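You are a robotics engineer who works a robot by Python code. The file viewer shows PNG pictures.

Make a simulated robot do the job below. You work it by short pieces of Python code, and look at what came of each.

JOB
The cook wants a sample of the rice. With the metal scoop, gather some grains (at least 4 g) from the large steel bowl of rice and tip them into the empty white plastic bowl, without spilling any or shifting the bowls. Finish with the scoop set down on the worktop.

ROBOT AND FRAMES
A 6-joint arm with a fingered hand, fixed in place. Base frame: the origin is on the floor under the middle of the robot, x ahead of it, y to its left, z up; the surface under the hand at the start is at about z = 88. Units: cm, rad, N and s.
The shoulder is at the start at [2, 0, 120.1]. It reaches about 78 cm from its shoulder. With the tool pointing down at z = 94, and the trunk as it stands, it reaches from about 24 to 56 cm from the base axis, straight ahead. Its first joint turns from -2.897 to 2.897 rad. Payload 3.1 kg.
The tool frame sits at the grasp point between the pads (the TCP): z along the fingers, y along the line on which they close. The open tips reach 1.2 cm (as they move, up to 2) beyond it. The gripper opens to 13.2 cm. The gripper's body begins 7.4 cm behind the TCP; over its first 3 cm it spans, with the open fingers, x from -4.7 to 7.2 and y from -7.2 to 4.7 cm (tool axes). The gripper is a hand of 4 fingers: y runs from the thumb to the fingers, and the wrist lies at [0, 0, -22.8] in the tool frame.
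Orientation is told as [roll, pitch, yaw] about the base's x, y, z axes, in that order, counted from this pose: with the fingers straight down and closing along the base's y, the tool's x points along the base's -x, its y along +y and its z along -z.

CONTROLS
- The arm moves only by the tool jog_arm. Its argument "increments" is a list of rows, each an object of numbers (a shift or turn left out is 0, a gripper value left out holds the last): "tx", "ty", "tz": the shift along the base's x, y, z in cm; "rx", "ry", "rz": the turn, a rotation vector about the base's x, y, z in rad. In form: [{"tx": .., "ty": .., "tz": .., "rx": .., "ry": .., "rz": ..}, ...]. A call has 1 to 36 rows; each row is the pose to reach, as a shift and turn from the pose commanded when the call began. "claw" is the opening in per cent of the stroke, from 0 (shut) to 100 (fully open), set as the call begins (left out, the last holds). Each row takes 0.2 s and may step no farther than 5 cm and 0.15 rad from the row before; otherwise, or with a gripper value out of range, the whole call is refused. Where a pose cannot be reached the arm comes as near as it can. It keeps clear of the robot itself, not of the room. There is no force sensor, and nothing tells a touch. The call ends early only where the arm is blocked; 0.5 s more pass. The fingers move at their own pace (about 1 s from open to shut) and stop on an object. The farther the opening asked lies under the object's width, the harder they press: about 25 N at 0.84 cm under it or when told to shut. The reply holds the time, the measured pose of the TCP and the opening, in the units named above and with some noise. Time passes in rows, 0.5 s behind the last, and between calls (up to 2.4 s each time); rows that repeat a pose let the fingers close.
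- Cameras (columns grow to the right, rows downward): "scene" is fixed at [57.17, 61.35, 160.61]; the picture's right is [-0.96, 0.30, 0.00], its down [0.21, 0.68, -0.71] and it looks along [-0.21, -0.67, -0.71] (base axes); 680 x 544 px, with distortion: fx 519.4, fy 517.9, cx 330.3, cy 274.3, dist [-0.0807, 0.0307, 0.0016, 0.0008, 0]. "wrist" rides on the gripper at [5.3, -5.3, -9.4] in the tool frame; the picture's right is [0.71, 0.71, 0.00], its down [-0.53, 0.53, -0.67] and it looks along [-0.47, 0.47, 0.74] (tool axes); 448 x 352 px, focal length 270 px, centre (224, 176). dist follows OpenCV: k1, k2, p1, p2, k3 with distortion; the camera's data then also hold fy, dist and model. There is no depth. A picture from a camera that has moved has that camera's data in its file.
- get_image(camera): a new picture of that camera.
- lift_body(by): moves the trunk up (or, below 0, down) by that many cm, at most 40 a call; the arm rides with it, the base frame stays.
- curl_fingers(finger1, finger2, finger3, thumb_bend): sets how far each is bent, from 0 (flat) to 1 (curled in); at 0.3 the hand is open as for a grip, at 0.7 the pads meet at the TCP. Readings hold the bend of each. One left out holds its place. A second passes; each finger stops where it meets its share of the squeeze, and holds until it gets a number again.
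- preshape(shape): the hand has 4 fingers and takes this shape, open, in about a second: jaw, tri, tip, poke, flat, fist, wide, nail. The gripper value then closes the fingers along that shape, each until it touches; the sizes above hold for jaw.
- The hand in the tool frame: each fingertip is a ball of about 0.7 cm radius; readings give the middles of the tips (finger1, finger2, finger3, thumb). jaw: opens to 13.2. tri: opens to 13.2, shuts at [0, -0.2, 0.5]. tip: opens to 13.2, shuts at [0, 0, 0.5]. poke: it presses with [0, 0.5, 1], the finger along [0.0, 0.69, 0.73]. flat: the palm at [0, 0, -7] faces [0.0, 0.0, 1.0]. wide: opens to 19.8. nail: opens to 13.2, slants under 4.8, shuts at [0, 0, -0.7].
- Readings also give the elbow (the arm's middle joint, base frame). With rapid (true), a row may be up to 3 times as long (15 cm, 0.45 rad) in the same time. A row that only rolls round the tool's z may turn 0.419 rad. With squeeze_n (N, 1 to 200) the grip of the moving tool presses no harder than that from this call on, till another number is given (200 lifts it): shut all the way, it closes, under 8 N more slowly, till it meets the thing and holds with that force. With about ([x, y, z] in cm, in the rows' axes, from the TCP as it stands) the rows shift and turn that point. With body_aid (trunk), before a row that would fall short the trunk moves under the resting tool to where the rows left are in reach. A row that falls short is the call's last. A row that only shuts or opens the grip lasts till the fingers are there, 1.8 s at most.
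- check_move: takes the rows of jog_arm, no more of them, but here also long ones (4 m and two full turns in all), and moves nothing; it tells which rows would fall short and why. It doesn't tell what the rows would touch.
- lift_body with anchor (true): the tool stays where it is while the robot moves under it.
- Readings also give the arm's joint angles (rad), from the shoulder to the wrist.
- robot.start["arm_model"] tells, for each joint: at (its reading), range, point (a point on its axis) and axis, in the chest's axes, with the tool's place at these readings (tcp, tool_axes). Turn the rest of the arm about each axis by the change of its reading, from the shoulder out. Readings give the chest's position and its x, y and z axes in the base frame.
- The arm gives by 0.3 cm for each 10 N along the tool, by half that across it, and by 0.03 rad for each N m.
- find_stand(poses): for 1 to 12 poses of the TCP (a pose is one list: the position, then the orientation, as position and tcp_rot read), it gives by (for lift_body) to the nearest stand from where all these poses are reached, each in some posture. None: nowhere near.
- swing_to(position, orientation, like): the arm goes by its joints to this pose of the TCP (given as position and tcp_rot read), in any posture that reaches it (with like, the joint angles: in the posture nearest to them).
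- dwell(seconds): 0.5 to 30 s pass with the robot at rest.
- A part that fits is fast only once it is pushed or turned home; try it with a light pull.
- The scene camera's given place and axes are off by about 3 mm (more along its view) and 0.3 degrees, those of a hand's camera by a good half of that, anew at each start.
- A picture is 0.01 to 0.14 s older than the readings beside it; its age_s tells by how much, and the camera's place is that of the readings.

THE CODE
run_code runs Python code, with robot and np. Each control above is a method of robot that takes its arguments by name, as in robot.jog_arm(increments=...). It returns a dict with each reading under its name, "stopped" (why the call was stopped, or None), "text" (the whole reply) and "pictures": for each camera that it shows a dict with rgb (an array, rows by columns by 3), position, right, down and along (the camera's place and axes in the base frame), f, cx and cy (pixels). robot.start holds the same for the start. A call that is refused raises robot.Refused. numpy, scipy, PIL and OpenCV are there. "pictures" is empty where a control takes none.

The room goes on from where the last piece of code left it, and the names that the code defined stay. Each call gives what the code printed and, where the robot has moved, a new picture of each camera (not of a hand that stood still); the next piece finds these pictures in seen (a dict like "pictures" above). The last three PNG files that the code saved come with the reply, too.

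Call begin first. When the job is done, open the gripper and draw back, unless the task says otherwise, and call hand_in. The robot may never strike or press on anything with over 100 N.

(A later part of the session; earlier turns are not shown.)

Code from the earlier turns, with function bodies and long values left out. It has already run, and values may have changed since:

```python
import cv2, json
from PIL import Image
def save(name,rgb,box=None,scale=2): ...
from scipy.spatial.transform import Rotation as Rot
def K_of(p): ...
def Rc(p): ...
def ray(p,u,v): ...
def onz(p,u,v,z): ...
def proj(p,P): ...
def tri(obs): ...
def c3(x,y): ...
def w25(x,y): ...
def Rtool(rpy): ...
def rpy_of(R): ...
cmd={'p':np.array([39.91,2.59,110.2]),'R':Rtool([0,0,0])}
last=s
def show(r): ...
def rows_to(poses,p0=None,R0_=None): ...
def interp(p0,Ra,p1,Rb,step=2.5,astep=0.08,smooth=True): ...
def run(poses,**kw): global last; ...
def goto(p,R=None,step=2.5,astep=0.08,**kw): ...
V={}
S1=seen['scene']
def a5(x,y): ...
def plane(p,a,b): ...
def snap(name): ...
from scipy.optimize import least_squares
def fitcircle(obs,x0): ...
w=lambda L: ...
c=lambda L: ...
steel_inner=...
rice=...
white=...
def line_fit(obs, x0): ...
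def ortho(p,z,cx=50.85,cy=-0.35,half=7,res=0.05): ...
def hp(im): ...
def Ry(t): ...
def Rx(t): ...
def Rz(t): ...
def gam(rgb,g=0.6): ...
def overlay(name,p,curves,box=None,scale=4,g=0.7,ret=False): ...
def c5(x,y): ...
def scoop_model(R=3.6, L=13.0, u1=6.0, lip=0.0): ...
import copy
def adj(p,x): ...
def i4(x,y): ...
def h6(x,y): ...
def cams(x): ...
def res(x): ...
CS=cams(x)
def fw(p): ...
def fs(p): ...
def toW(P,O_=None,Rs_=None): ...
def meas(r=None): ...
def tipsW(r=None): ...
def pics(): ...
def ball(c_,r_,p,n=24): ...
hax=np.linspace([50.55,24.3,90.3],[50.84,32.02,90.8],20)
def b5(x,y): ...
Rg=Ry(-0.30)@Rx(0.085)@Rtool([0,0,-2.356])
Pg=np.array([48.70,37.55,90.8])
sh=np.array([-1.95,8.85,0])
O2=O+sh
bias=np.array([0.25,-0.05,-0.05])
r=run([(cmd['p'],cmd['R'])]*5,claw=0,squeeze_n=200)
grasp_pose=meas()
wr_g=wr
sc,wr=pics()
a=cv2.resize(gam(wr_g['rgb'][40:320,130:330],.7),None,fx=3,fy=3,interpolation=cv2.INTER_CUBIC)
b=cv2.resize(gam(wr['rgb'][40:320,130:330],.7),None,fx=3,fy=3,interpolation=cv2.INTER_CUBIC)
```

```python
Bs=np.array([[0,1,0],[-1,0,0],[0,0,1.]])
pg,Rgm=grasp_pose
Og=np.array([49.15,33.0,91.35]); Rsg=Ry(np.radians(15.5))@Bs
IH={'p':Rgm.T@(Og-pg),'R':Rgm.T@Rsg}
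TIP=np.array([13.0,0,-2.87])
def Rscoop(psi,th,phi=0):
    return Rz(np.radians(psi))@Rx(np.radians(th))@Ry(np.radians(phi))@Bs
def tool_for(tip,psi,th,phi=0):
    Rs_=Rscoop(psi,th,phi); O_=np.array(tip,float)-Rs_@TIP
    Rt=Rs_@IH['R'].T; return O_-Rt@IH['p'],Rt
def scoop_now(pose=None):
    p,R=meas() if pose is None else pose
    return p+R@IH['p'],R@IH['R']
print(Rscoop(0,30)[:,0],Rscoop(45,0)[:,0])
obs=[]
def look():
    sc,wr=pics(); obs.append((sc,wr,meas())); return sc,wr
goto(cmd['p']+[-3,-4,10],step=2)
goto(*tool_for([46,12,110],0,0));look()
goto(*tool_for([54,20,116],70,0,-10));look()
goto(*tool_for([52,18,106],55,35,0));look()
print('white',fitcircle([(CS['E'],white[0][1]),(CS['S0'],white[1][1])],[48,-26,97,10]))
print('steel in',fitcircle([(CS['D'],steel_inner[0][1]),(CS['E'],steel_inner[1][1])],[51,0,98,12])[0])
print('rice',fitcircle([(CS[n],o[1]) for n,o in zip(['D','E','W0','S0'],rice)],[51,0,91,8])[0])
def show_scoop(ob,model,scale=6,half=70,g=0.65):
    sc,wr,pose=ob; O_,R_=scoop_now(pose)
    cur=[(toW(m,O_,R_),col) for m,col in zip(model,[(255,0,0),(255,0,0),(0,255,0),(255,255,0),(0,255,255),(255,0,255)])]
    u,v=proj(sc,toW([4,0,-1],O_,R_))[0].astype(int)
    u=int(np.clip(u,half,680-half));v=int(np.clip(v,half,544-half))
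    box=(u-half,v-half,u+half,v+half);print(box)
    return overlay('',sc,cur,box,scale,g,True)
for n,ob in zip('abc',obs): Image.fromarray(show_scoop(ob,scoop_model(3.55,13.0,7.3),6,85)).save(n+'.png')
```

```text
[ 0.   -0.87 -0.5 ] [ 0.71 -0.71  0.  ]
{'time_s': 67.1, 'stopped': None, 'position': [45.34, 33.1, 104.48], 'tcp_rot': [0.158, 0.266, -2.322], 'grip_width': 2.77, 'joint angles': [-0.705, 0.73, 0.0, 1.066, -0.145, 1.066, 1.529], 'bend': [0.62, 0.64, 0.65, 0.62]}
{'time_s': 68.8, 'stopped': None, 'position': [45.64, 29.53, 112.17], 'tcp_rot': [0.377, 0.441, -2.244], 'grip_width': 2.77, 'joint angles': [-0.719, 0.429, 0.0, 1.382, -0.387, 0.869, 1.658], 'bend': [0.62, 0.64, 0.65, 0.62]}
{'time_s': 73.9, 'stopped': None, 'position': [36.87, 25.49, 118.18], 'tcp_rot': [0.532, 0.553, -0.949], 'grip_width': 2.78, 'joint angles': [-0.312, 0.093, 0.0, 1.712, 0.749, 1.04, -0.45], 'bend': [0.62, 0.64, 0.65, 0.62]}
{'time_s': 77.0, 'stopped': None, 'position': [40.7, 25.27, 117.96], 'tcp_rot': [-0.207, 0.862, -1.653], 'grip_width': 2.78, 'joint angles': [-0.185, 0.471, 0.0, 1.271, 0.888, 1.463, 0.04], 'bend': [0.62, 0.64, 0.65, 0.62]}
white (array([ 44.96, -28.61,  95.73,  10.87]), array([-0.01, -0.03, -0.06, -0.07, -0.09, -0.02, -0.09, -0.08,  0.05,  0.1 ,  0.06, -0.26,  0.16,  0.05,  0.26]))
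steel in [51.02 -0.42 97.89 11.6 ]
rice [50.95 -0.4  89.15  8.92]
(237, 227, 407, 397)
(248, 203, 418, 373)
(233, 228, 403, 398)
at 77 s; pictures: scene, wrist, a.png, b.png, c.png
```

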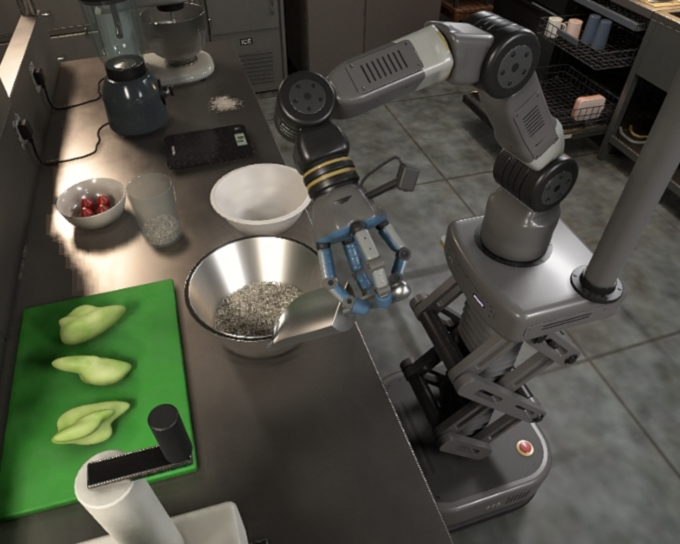

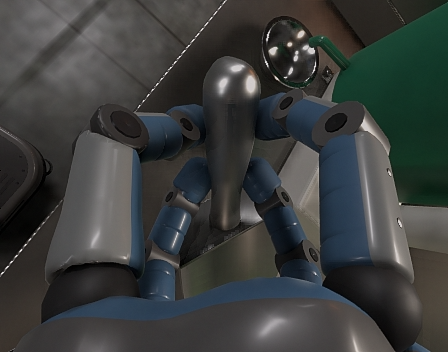

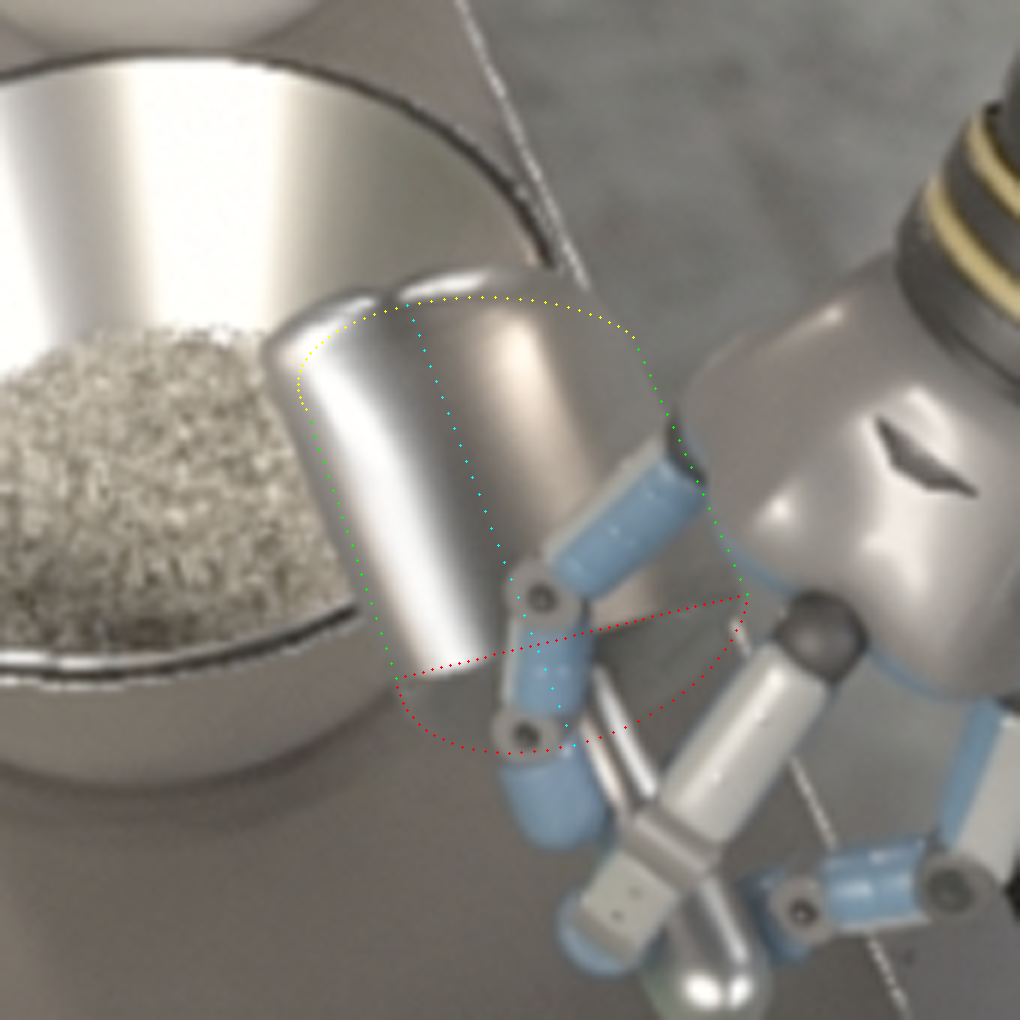

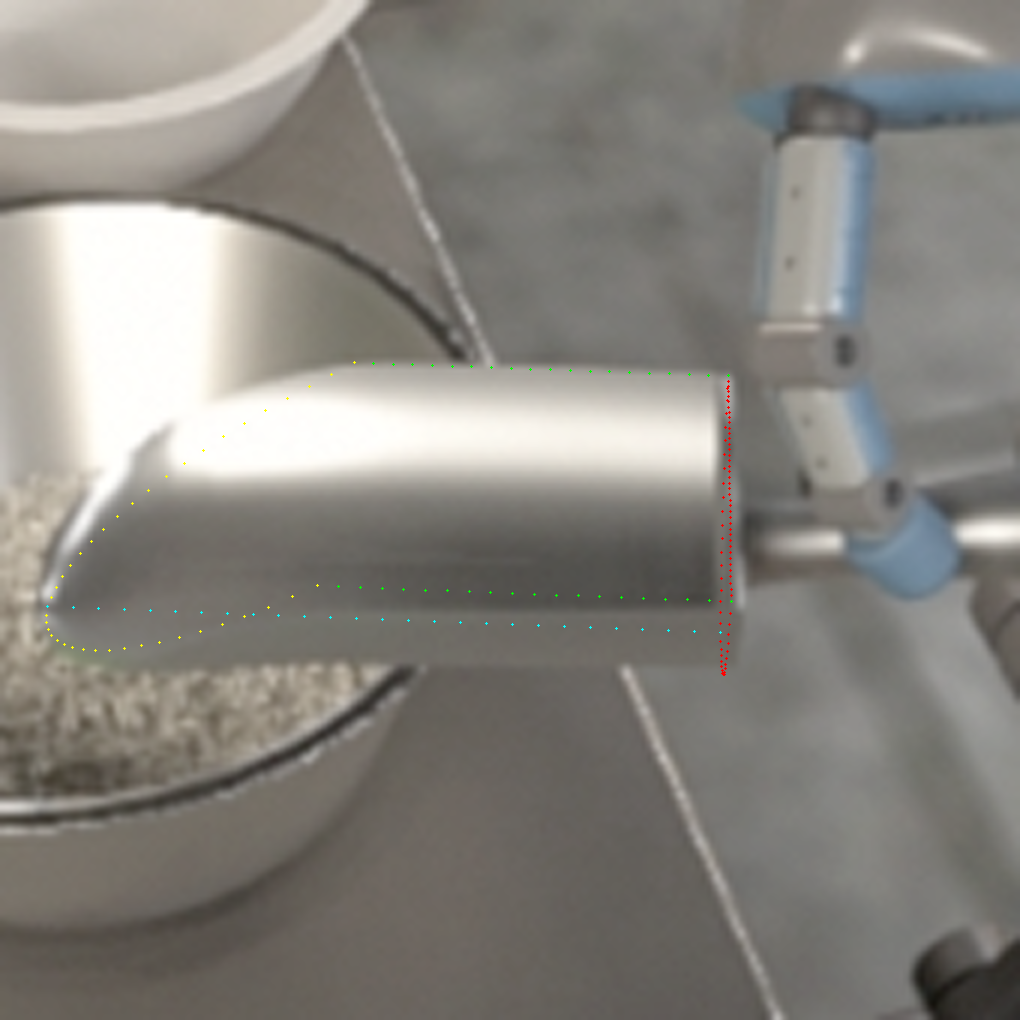

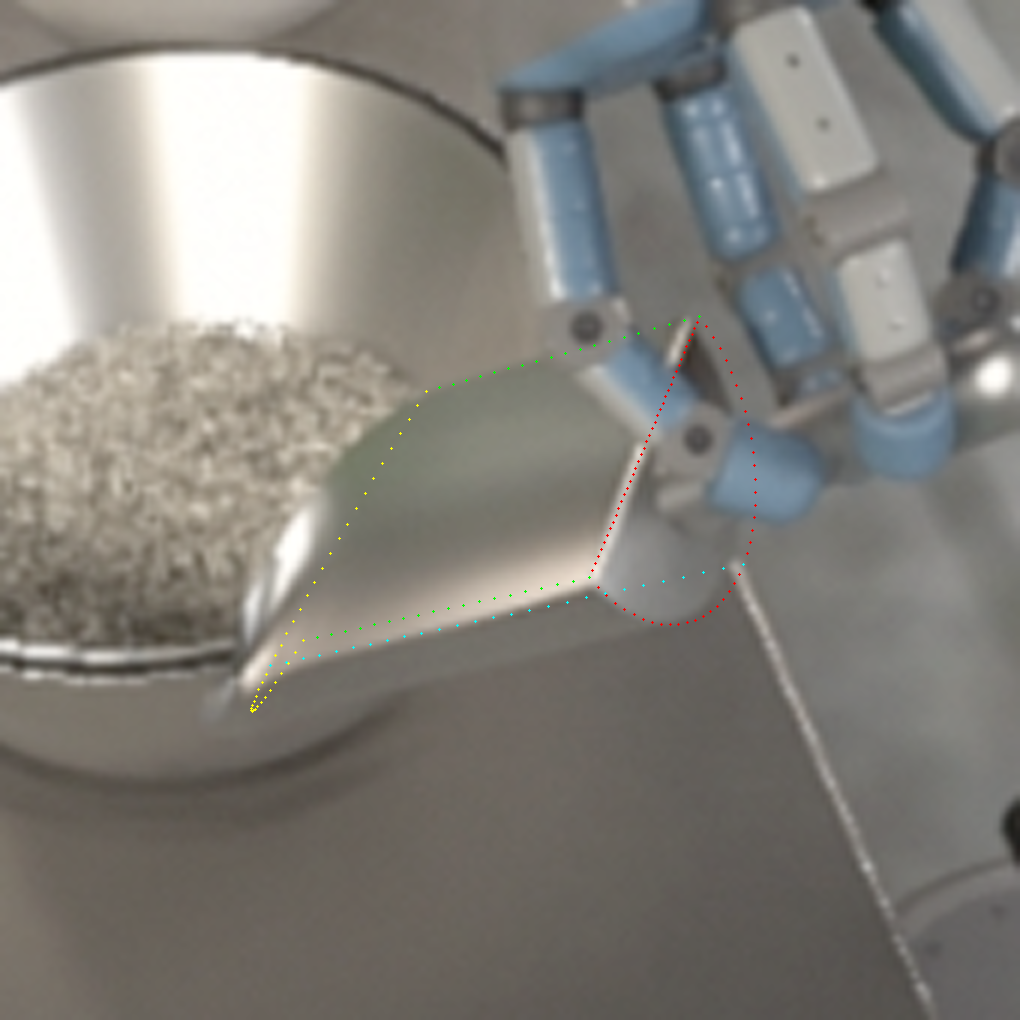

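```python
from scipy.interpolate import CubicSpline
def px(box,s_,L,dx=0,dy=0): return np.array([(box[0]+(x-dx+.5)/s_-.5,box[1]+(y-dy+.5)/s_-.5) for x,y in L])
tabl=[('I',px((90,115),6,[(530,414),(450,392),(370,360),(280,313),(215,275),(135,230)])),
('C',px((140,80),6,[(470,557),(400,571),(320,567),(250,545),(180,502),(130,442),(92,402),(88,370),(110,343)])),
('D',px((265,10),6,[(440,1222),(350,1240),(260,1246),(190,1237),(130,1205),(70,1080),(80,1035),(120,988),(175,960)],0,660)),
('H',px((170,0),6,[(545,570),(520,665),(480,735),(420,780),(340,812),(280,828),(210,840),(160,825),(135,790)])),
('S0',px((245,350),10,[(818,350),(835,295),(890,240),(960,200),(1030,175),(1140,148),(1200,157),(1245,190)],660,0))]
hand=[(0,px((237,227),6,[(262,350),(300,315),(360,288),(450,268),(520,266)])),
(1,px((248,203),6,[(350,364),(280,376),(200,408),(150,437),(95,490),(55,545),(40,600),(48,635),(80,655)])),
(2,px((233,228),6,[(420,393),(370,425),(325,478),(280,540),(245,600),(205,712)]))]
handside=[(0,px((237,227),6,[(280,410),(340,560)])),(1,px((248,203),6,[(450,363),(700,372),(400,606),(700,608)])),(2,px((233,228),6,[(530,362),(580,586),(400,640)]))]
handcor=[(0,+1,px((237,227),6,[(393,680)])[0]),(1,-1,px((248,203),6,[(728,373)])[0]),(1,+1,px((248,203),6,[(738,608)])[0]),(2,-1,px((233,228),6,[(692,317)])[0]),(2,+1,px((233,228),6,[(594,583)])[0])]
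cp0=np.array([[13,0,-2.87],[12.7,1.3,-2.6],[11.8,2.5,-1.9],[10,3.3,-0.8],[7.3,3.55,0]])
def front_curve(cpts,n=161):
    P=np.r_[cpts[:0:-1]*[1,-1,1],cpts]; t=np.arange(len(P))
    return CubicSpline(t,P)(np.linspace(0,len(P)-1,n))
def dist_poly(uv,q):
    a,b=uv[:-1],uv[1:];d=b-a;t=np.clip(((q-a)*d).sum(1)/((d*d).sum(1)+1e-9),0,1)
    return np.sqrt((((a+d*t[:,None])-q)**2).sum(1).min())
IH0=copy.deepcopy(IH)
def unpack(x):
    cpts=cp0+x[:15].reshape(5,3); cpts[0,1]=0
    return cpts,{'p':IH0['p']+IH0['R']@x[15:18],'R':IH0['R']@Rot.from_rotvec(x[18:21]).as_matrix()}
def res2(x):
    cpts,ih=unpack(x); fc=front_curve(cpts); full=np.r_[[[0,-3.55,0]],fc,[[0,3.55,0]]]; out=[]
    for n,L in tabl:
        uv=proj(CS[n],toW(full)); out+=[dist_poly(uv,q) for q in L]
    def W(i,P):
        p,R=obs[i][2]; return proj(obs[i][0],toW(P,p+R@ih['p'],R@ih['R']))
    for i,L in hand+handside:
        uv=W(i,full); out+=[dist_poly(uv,q) for q in L]
    for i,sg,q in handcor: out+=list(W(i,[[0,3.55*sg,0]])[0]-q)
    out+=list(x[:15]/1.0)+list((cpts[4,1:]-[3.55,0])/0.1)+list(x[15:18]/0.3)+list(x[18:21]/0.04)
    return np.array(out)
o2=least_squares(res2,np.zeros(21),loss='soft_l1');cpts,IH=unpack(o2.x)
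print(cpts,o2.x[15:18],np.degrees(o2.x[18:21]),np.sqrt(np.mean(o2.fun**2)));print(np.round(o2.fun,1))
FC=front_curve(cpts,61)
m=list(scoop_model(3.5,11,cpts[4,0]));m[3]=FC;MODEL=m
ims=[show_scoop(ob,MODEL,4,75) for ob in obs];Image.fromarray(np.concatenate(ims,1)).save('a.png')
cur=[(toW(m),col) for m,col in zip(MODEL,[(255,0,0),(255,0,0),(0,255,0),(255,255,0),(0,255,255)])]
overlay('b.png',CS['I'],cur,(90,115,280,205),6,0.45)
```

```text
[[13.    0.   -2.78]
 [13.03  0.55 -2.4 ]
 [12.17  2.67 -1.92]
 [10.07  3.65 -0.83]
 [ 7.29  3.7   0.06]] [-0.06  0.15  0.07] [-1.49  0.87  1.36] 0.5518974444966704
[ 0.5  0.1  0.   0.1  0.1  0.3  0.4  0.1  0.3  0.4  0.1  0.1  0.4  0.   2.2  1.   0.1  0.1  0.4  0.6  0.5  0.3  0.2  0.4  0.1  0.   0.5  0.1  0.8
  0.1  0.2  1.1  0.6  0.4  0.6  0.5  0.2  0.5  0.1  0.7  0.6  0.6  0.8  0.2  0.4  0.8  0.1  0.1  0.4  0.3  0.8  0.3  0.1  0.4  0.   0.1  0.3  0.6
  1.7  2.1  0.9  0.1  0.1  0.4  0.1  0.1  0.1  0.   0.1  1.  -0.4  1.1 -0.1  0.   0.2 -0.  -0.  -0.2 -0.1 -0.   0.  -0.   0.1  0.3 -0.8  0.2  0.4
  0.2 -0.   0.1  0.4 -0.  -0.   0.1  0.1  1.5  0.6 -0.2  0.5  0.2 -0.6  0.4  0.6]
(246, 238, 396, 388)
(258, 215, 408, 365)
(243, 239, 393, 389)
at 77 s; pictures: a.png, b.png
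```

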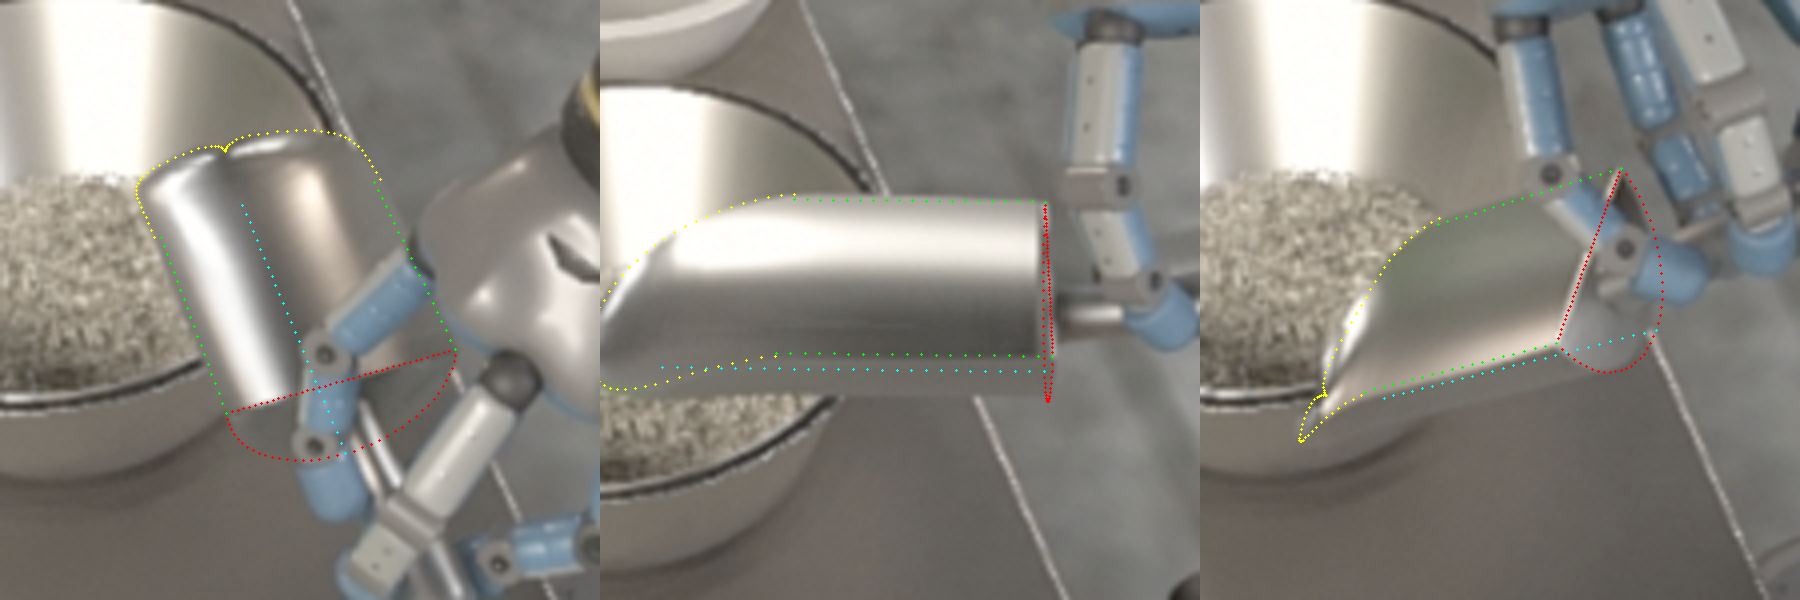

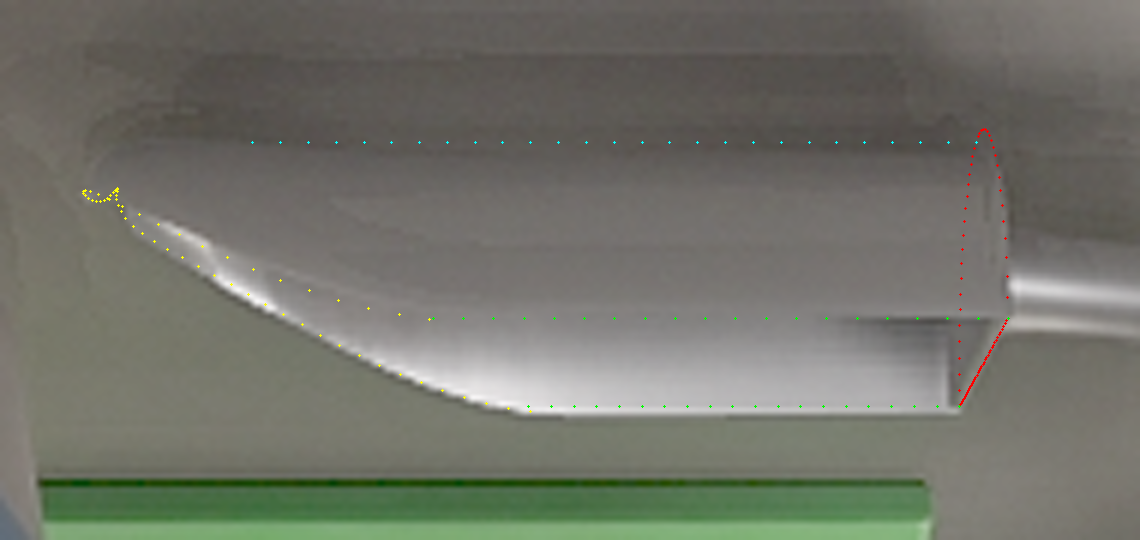

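```python
TIP=np.array([13.0,0,-2.55])
BC=np.array([51.02,-0.43]); ZT=87.83; ZR=97.88
# outer surface points of scoop
def scoop_pts():
    P=[]
    ph=np.linspace(-np.pi/2,np.pi/2,15)
    for a,k,top,wd in [(a,-3.47,0,3.6) for a in np.linspace(-0.1,7.3,9)]+[(9,-3.47,-0.4,3.65),(10.1,-3.47,-0.83,3.65),(11.3,-3.45,-1.4,3.3),(12,-3.35,-1.85,2.8),(12.5,-3.1,-2.1,2.1),(13,-2.6,-2.45,0.7)]:
        P.append(np.c_[0*ph+a,wd*np.sin(ph),top+(k-top)*np.cos(ph)])
    t=np.linspace(0,2*np.pi,9)[:-1]
    for a,r_ in [(-1,.75),(-3,.85),(-4.5,1.0),(-6,1.1),(-7.8,1.08),(-8.5,.8),(-8.95,.2)]:
        P.append(np.c_[0*t+a,r_*np.sin(t),-1.05-a*0.075+r_*np.cos(t)])
    return np.concatenate(P)
SP=scoop_pts()
# finger / hand spheres in the tool frame
HS=[(d*rad+np.array([0,0,z]),rr) for d in np.array([[1,0,0],[0,1,0],[-1,0,0],[0,-1,0.]]) for rad,z,rr in [(2,0.4,1.0),(3.3,-1,1.0),(4.6,-3.3,1.1),(4.2,-5.5,1.1),(3.6,-7.8,1.3)]]+[(np.array([0,0,-10.]),4.6),(np.array([6.3,-6.3,-10.5]),2.2)]
def segd(r,z,a,b):
    a=np.array(a);b=np.array(b);q=np.c_[r,z];d=b-a;t=np.clip((q-a)@d/(d@d),0,1);return np.linalg.norm(q-a-t[:,None]*d,axis=1)
def walld(P,bowl='s'):
    P=np.atleast_2d(P)
    if bowl=='s':
        r=np.hypot(*(P[:,:2]-BC).T);z=P[:,2]
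        d=np.minimum(segd(r,z,(8.5,88),(11.6,ZR)),segd(r,z,(11.6,ZR),(12.4,ZR)))
        out=(z<ZR)&(r>8.5+(z-88)*0.314)&(r<12.4)
        return np.where(out,-d,d)
    r=np.hypot(*(P[:,:2]-WC).T);z=P[:,2]
    prof=[(0,88.4),(4,88.4),(6.5,89.5),(8.5,92),(10,95.8),(10.9,95.8)]
    return np.min([segd(r,z,a,b) for a,b in zip(prof[:-1],prof[1:])],0)
WC=np.array([44.96,-28.6])
def clear(pose,bowl='s'):
    p,R=pose;O_,R_=scoop_now(pose);P=toW(SP,O_,R_);d=walld(P,bowl)
    fr=SP[:,0]>8
    h=min(walld(p+R@c_,bowl)[0]-rr for c_,rr in HS)
    return dict(low=round(P[:,2].min(),2),front=round(d[fr].min(),2),back=round(d[~fr].min(),2),hand=round(h,2))
def sp(s_,zlow,th,psi=50,lat=0,phi=0,C_=None):
    C_=BC if C_ is None else C_
    hd=Rz(np.radians(psi))@np.array([0,-1,0.]);lt=Rz(np.radians(psi))@np.array([1,0,0.])
    dz=((SP-TIP)@Rscoop(psi,th,phi).T)[SP[:,0]>8,2].min()
    tip=np.r_[C_,zlow-dz]+hd*s_+lt*lat
    return tool_for(tip,psi,th,phi)
keys=[(0,103,45),(-1.3,92,50),(-1.5,88.4,50),(0,88.4,43),(2,88.4,37),(5,88.4,33),(7.4,88.4,30),(7.6,88.4,26),(8.0,89.7,22),(8.6,91.5,16),(9.2,93.5,10),(9.6,95.5,4),(9.6,97.5,-3),(9.0,101,-8)]
for k in keys: 
    P_=sp(*k);print(k,P_[0],clear(P_))
for psi in (40,50,60):
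    print(psi,robot.check_move(increments=rows_to([sp(*k,psi=psi) for k in keys]))['text'][:400])
print('foot',[np.round(np.hypot(*(onz(CS['H'],*q,ZT+0.1)[:2]-BC)),2) for q in w([(590,389),(520,396),(650,402),(460,422)])],[np.round(np.hypot(*(onz(CS['S0'],*q,ZT+0.1)[:2]-BC)),2) for q in c([(290,655),(350,648),(230,643)])])
```

```text
(0, 103, 45) [ 42.26   6.65 116.65] {'low': np.float64(103.0), 'front': np.float64(10.69), 'back': np.float64(10.99), 'hand': np.float64(15.71)}
(-1.3, 92, 50) [ 42.2    6.69 106.58] {'low': np.float64(92.0), 'front': np.float64(5.69), 'back': np.float64(3.21), 'hand': np.float64(5.57)}
(-1.5, 88.4, 50) [ 42.05   6.82 102.98] {'low': np.float64(88.4), 'front': np.float64(4.42), 'back': np.float64(0.93), 'hand': np.float64(2.0)}
(0, 88.4, 43) [ 41.9    6.95 101.68] {'low': np.float64(88.4), 'front': np.float64(5.33), 'back': np.float64(0.98), 'hand': np.float64(0.93)}
(2, 88.4, 37) [ 42.42   6.51 100.46] {'low': np.float64(88.4), 'front': np.float64(5.46), 'back': np.float64(1.67), 'hand': np.float64(0.17)}
(5, 88.4, 33) [44.11  5.09 99.57] {'low': np.float64(88.4), 'front': np.float64(3.46), 'back': np.float64(2.1), 'hand': np.float64(0.84)}
(7.4, 88.4, 30) [45.52  3.91 98.87] {'low': np.float64(88.4), 'front': np.float64(1.18), 'back': np.float64(2.51), 'hand': np.float64(1.73)}
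(7.6, 88.4, 26) [45.15  4.22 97.89] {'low': np.float64(88.4), 'front': np.float64(1.02), 'back': np.float64(1.25), 'hand': np.float64(0.67)}
(8.0, 89.7, 22) [44.99  4.35 98.2 ] {'low': np.float64(89.7), 'front': np.float64(1.06), 'back': np.float64(1.14), 'hand': np.float64(0.53)}
(8.6, 91.5, 16) [44.87  4.45 98.45] {'low': np.float64(91.5), 'front': np.float64(1.08), 'back': np.float64(0.95), 'hand': np.float64(0.37)}
(9.2, 93.5, 10) [44.88  4.44 98.81] {'low': np.float64(93.5), 'front': np.float64(1.15), 'back': np.float64(0.97), 'hand': np.float64(0.45)}
(9.6, 95.5, 4) [44.88  4.44 99.17] {'low': np.float64(95.5), 'front': np.float64(1.42), 'back': np.float64(1.0), 'hand': np.float64(0.54)}
(9.6, 97.5, -3) [44.71  4.58 99.37] {'low': np.float64(97.02), 'front': np.float64(2.12), 'back': np.float64(0.76), 'hand': np.float64(0.36)}
(9.0, 101, -8) [ 44.25   4.97 101.67] {'low': np.float64(99.73), 'front': np.float64(4.99), 'back': np.float64(2.69), 'hand': np.float64(2.0)}
40 every row is in reach
fingertips at the last pose, as now bent (base frame): [[45.1, 8.0, 102.1], [46.7, 5.8, 102.2], [45.3, 4.5, 100.8], [43.6, 6.2, 100.6]]
50 every row is in reach
fingertips at the last pose, as now bent (base frame): [[43.7, 6.9, 102.1], [45.7, 5.0, 102.2], [44.5, 3.5, 100.8], [42.5, 4.9, 100.6]]
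60 every row is in reach
fingertips at the last pose, as now bent (base frame): [[42.5, 5.5, 102.1], [44.8, 4.1, 102.2], [43.9, 2.3, 100.8], [41.7, 3.4, 100.6]]
foot [np.float64(8.01), np.float64(8.11), np.float64(8.32), np.float64(8.37)] [np.float64(8.3), np.float64(8.3), np.float64(8.47)]
at 77 s; pictures: scene, wrist
```

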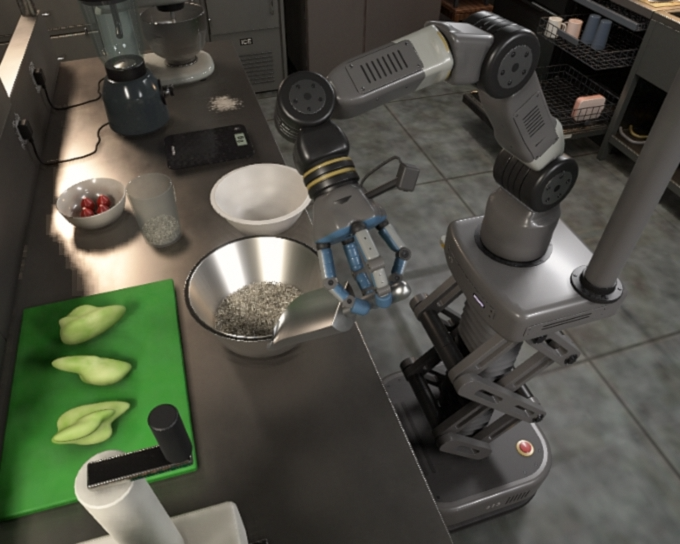

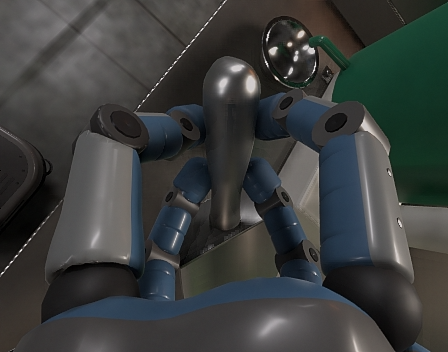

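```python
PSI=52
def SPK(k): return sp(k[0],k[1],k[2],psi=PSI,lat=0.3,phi=4)
keys=[(0,103,45),(-0.9,92,50),(-1.0,88.4,50),(0.3,88.4,45),(2.3,88.4,40),(5,88.4,35),(7.2,88.45,31),(7.5,88.7,28),(8.0,90.0,23.5),(8.7,92,17),(9.3,94.2,10),(9.8,96.3,3.5),(9.8,98.8,-3),(9,102,-8)]
for k in keys: print(k,{a:float(b) for a,b in clear(SPK(k)).items()})
bias=np.array([0.25,0.05,0.0])
def status(des=None):
    p,R=meas();O_,R_=scoop_now();tip=toW(TIP,O_,R_)
    hd=Rz(np.radians(PSI))@np.array([0,-1,0.])
    print('tip',tip,'s',round((tip[:2]-BC)@hd[:2],2),'pitch',round(np.degrees(np.arcsin(-R_[2,0])),1),{a:float(b) for a,b in clear((p,R)).items()})
    if des is not None: print('err',p-des[0],np.degrees(Rot.from_matrix(R@des[1].T).as_rotvec()))
def gop(P_,**kw):
    r=goto(P_[0]+bias,P_[1],**kw);status(P_);return r
rimc=np.array([[BC[0]+12.4*np.cos(t),BC[1]+12.4*np.sin(t),ZR] for t in np.linspace(0,2*np.pi,90)])
def view(name='a.png',box=(175,190,385,370),scale=5,model=True,g=0.8):
    global sc,wr
    sc,wr=pics();O_,R_=scoop_now()
    cur=[(rimc,(255,0,255))]+([(toW(m,O_,R_),col) for m,col in zip(MODEL[:4],[(255,0,0),(255,0,0),(0,255,0),(255,255,0)])] if model else [])
    overlay(name,sc,cur,box,scale,g)
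gop(SPK(keys[0]))
gop(SPK(keys[1]),step=1.5)
view()
```

```text
(0, 103, 45) {'low': 103.0, 'front': 10.34, 'back': 10.95, 'hand': 15.86}
(-0.9, 92, 50) {'low': 92.0, 'front': 5.78, 'back': 3.51, 'hand': 5.81}
(-1.0, 88.4, 50) {'low': 88.4, 'front': 4.63, 'back': 1.39, 'hand': 2.37}
(0.3, 88.4, 45) {'low': 88.4, 'front': 5.14, 'back': 1.62, 'hand': 1.54}
(2.3, 88.4, 40) {'low': 88.4, 'front': 4.98, 'back': 2.59, 'hand': 1.31}
(5, 88.4, 35) {'low': 88.4, 'front': 3.34, 'back': 2.74, 'hand': 1.58}
(7.2, 88.45, 31) {'low': 88.45, 'front': 1.36, 'back': 2.79, 'hand': 2.04}
(7.5, 88.7, 28) {'low': 88.7, 'front': 1.17, 'back': 2.1, 'hand': 1.61}
(8.0, 90.0, 23.5) {'low': 90.0, 'front': 1.11, 'back': 1.91, 'hand': 1.43}
(8.7, 92, 17) {'low': 92.0, 'front': 1.09, 'back': 1.78, 'hand': 1.34}
(9.3, 94.2, 10) {'low': 94.2, 'front': 1.23, 'back': 1.64, 'hand': 1.28}
(9.8, 96.3, 3.5) {'low': 96.3, 'front': 1.44, 'back': 1.64, 'hand': 1.36}
(9.8, 98.8, -3) {'low': 98.32, 'front': 2.67, 'back': 2.04, 'hand': 1.77}
(9, 102, -8) {'low': 100.73, 'front': 5.78, 'back': 3.68, 'hand': 2.97}
{'time_s': 80.6, 'stopped': None, 'position': [42.54, 6.55, 116.7], 'tcp_rot': [-0.458, 0.882, -1.886], 'grip_width': 2.78, 'joint angles': [0.253, 0.646, 0.0, 1.089, 0.855, 1.874, -0.093], 'bend': [0.62, 0.64, 0.65, 0.62]}
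tip [ 51.49  -0.32 103.1 ] s 0.3 pitch 44.9 {'low': 103.06, 'front': 10.38, 'back': 11.16, 'hand': 15.93}
err [ 0.26 -0.11  0.03] [-0.17 -0.03  0.12]
{'time_s': 83.1, 'stopped': None, 'position': [42.64, 6.28, 106.65], 'tcp_rot': [-0.589, 0.907, -1.985], 'grip_width': 2.78, 'joint angles': [0.264, 0.796, 0.0, 1.241, 0.836, 1.74, -0.279], 'bend': [0.62, 0.64, 0.65, 0.62]}
tip [50.66  0.17 92.13] s -0.66 pitch 49.8 {'low': 92.1, 'front': 5.99, 'back': 3.72, 'hand': 5.92}
err [ 0.1  -0.18  0.06] [-0.23 -0.1   0.32]
at 83 s; pictures: scene, wrist, a.png
```

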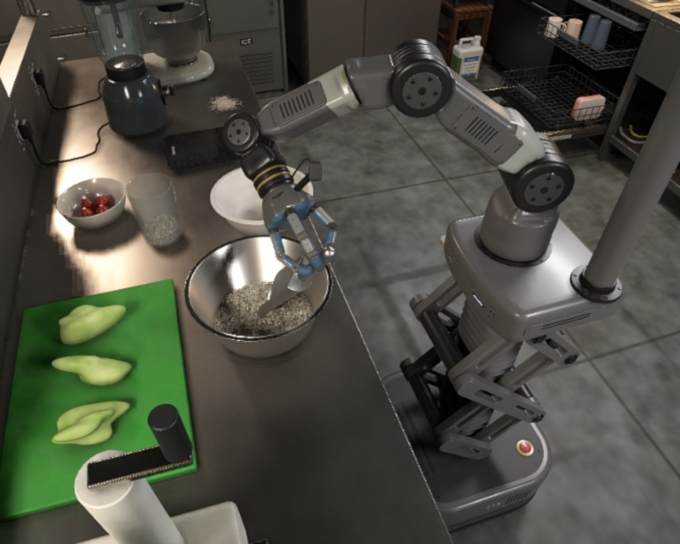

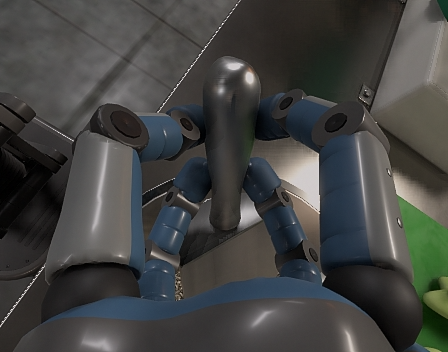

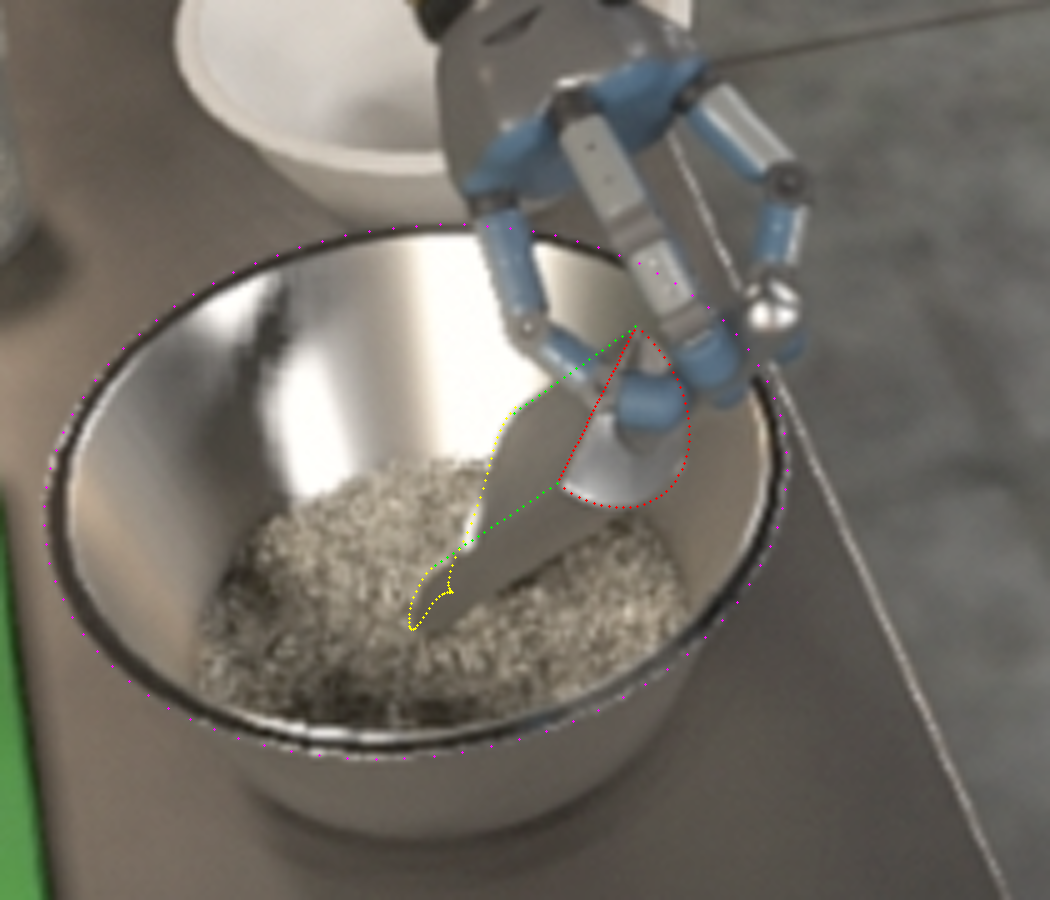

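```python
ref_wr=wr; ref_sc=sc
def rim_offset(sc):
    # radial position of the outer edge of dark rim at several angles, compared with start picture
    out=[]
    for t in np.radians([-30,-10,10,30,50,70,90]):
        prof=[]
        for im in (S1['rgb'],sc['rgb']):
            g=cv2.cvtColor(im,cv2.COLOR_RGB2GRAY).astype(np.float32)
            rr=np.arange(10.5,13.5,0.02);acc=0
            for dt in np.radians(np.linspace(-5,5,11)):
                uv=proj(sc,np.c_[BC[0]+rr*np.cos(t+dt),BC[1]+rr*np.sin(t+dt),0*rr+ZR]).astype(np.float32)
                acc=acc+cv2.remap(g,uv[None,:,0],uv[None,:,1],cv2.INTER_LINEAR)[0]
            prof.append(rr[np.argmin(acc)])
        out.append(round(float(prof[1]-prof[0]),2))
    return out
def gripview(name='b.png'):
    ims=[cv2.resize(gam(q['rgb'][45:310,150:310],.6),None,fx=3,fy=3,interpolation=cv2.INTER_CUBIC).copy() for q in (ref_wr,wr)]
    for im in ims:
        for yy in (36,525,560,640): cv2.line(im,(0,yy),(im.shape[1],yy),(255,0,0),1)
    Image.fromarray(np.concatenate(ims,1)).save(name)
gop(SPK((-1.2,89.2,50)),step=0.8)
view('a.png',model=False);print(rim_offset(sc))
gop(SPK((-1.1,88.4,50)),step=0.3)
view('b.png');print(rim_offset(sc),last['fingertips'])
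gripview('c.png')
```

```text
{'time_s': 84.8, 'stopped': None, 'position': [42.16, 6.34, 103.79], 'tcp_rot': [-0.585, 0.906, -1.982], 'grip_width': 2.78, 'joint angles': [0.264, 0.831, 0.0, 1.295, 0.826, 1.681, -0.346], 'bend': [0.62, 0.65, 0.65, 0.62]}
tip [50.2  0.2 89.3] s -1.03 pitch 49.6 {'low': 89.26, 'front': 5.0, 'back': 1.6, 'hand': 3.05}
err [-0.14 -0.3  -0.  ] [-0.34 -0.21  0.31]
[0.0, 0.0, 0.0, 0.0, 0.0, -1.34, 0.0]
{'time_s': 87.9, 'stopped': None, 'position': [42.34, 6.44, 103.01], 'tcp_rot': [-0.595, 0.914, -1.99], 'grip_width': 2.78, 'joint angles': [0.265, 0.85, 0.0, 1.292, 0.829, 1.679, -0.36], 'bend': [0.62, 0.65, 0.65, 0.62]}
tip [50.35  0.44 88.44] s -1.07 pitch 50.1 {'low': 88.41, 'front': 4.61, 'back': 1.35, 'hand': 2.35}
err [-0.04 -0.14  0.02] [ 0.22 -0.08  0.3 ]
[0.02, 0.0, 0.0, 0.0, 0.0, -1.14, 0.0] [[2.12, -0.02, 0.28], [-0.01, 1.68, 0.39], [-1.65, -0.01, 0.26], [-0.03, -1.72, 0.42]]
at 89 s; pictures: scene, wrist, a.png, b.png, c.png
```

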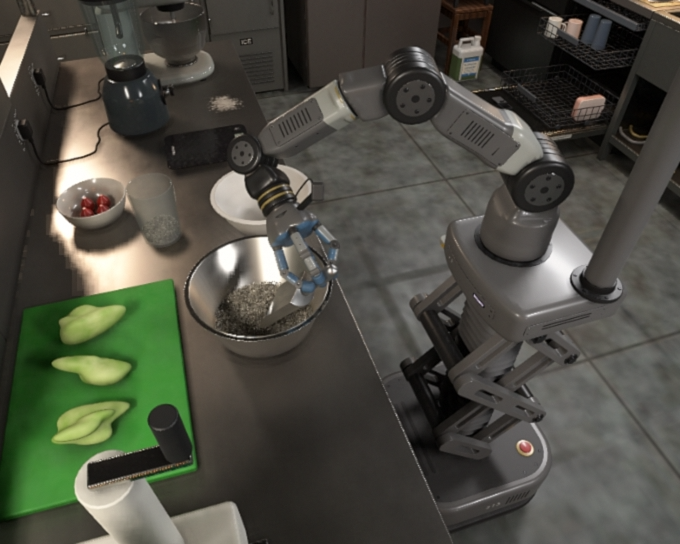

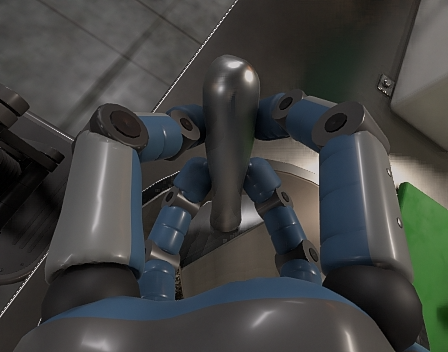

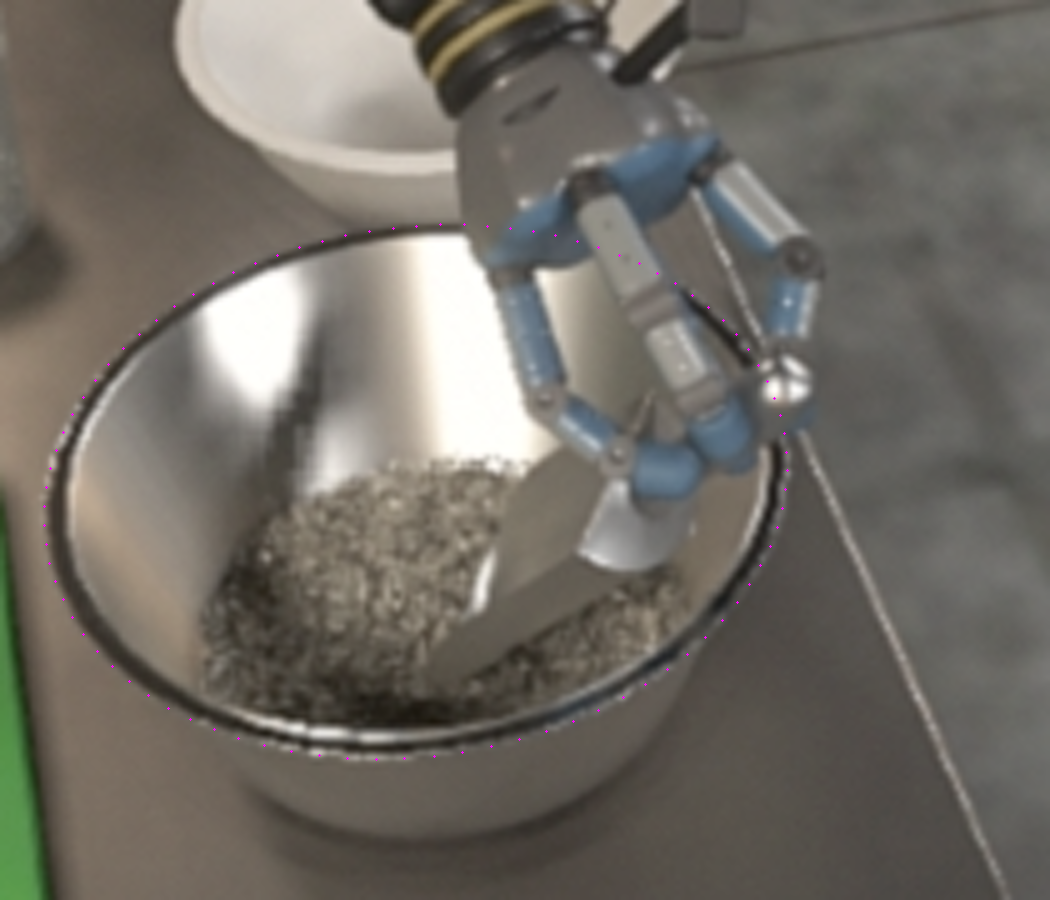

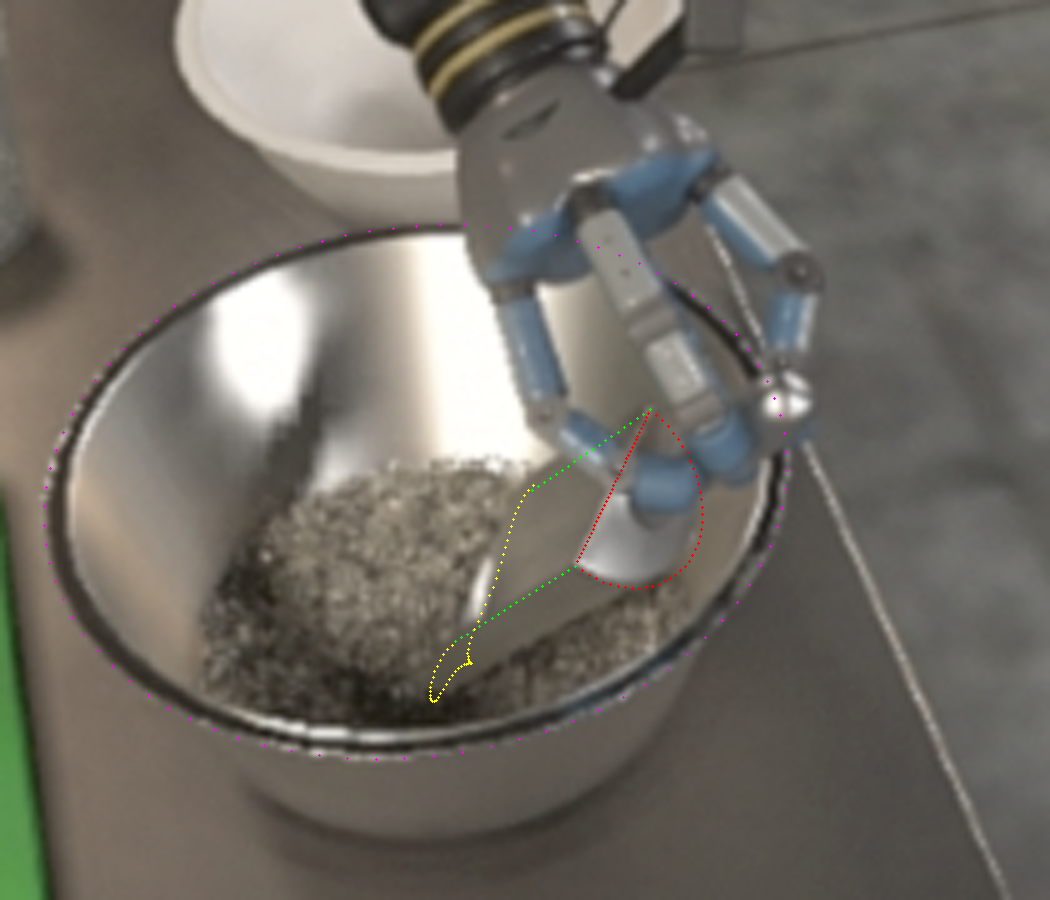

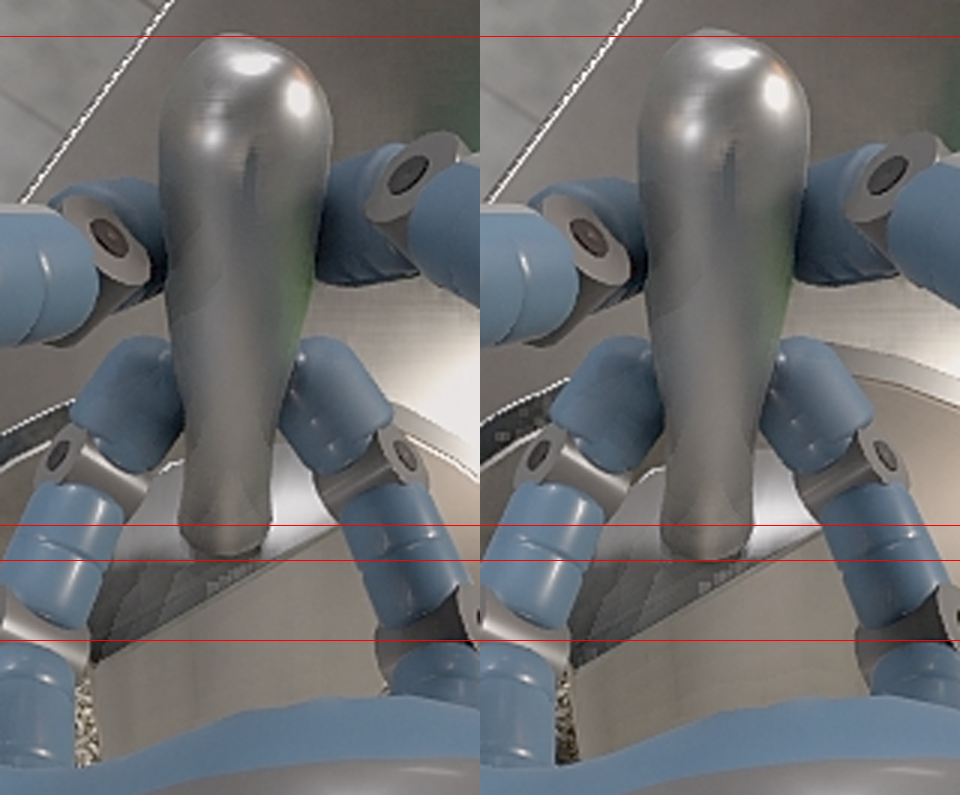

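```python
def path(ks,step=0.5,astep=0.03):
    out=[]
    for a,b in zip(ks[:-1],ks[1:]):
        a=np.array(a,float);b=np.array(b,float)
        n=int(max(1,np.ceil(np.hypot(*(b-a)[:2])/step),np.ceil(np.radians(abs(b[2]-a[2]))/astep)))
        for t in np.arange(1,n+1)/n:
            P_=SPK(a+(b-a)*t);out.append((P_[0]+bias,P_[1]))
    return out
bias=np.array([0.28,0.17,0.0])
ks=[(-1.1,88.4,50),(-1.0,88.65,49),(0.3,88.6,45),(2.3,88.55,40)]
run(path(ks));status(SPK(ks[-1]))
view('a.png',model=False);print(rim_offset(sc),last['fingertips'])
gripview('c.png')
```

```text
{'time_s': 94.0, 'stopped': None, 'position': [43.22, 6.05, 101.39], 'tcp_rot': [-0.34, 0.853, -1.798], 'grip_width': 2.77, 'joint angles': [0.253, 0.792, 0.0, 1.367, 0.778, 1.52, -0.45], 'bend': [0.62, 0.64, 0.65, 0.62]}
tip [53.02 -1.48 88.75] s 2.22 pitch 40.2 {'low': 88.65, 'front': 4.99, 'back': 2.61, 'hand': 1.48}
err [0.03 0.1  0.14] [ 0.13  0.15 -0.  ]
[0.02, 0.0, 0.02, 0.0, -0.02, -1.34, -0.02] [[2.12, -0.02, 0.28], [-0.01, 1.68, 0.39], [-1.65, -0.01, 0.26], [-0.03, -1.72, 0.42]]
at 95 s; pictures: scene, wrist, a.png, c.png
```

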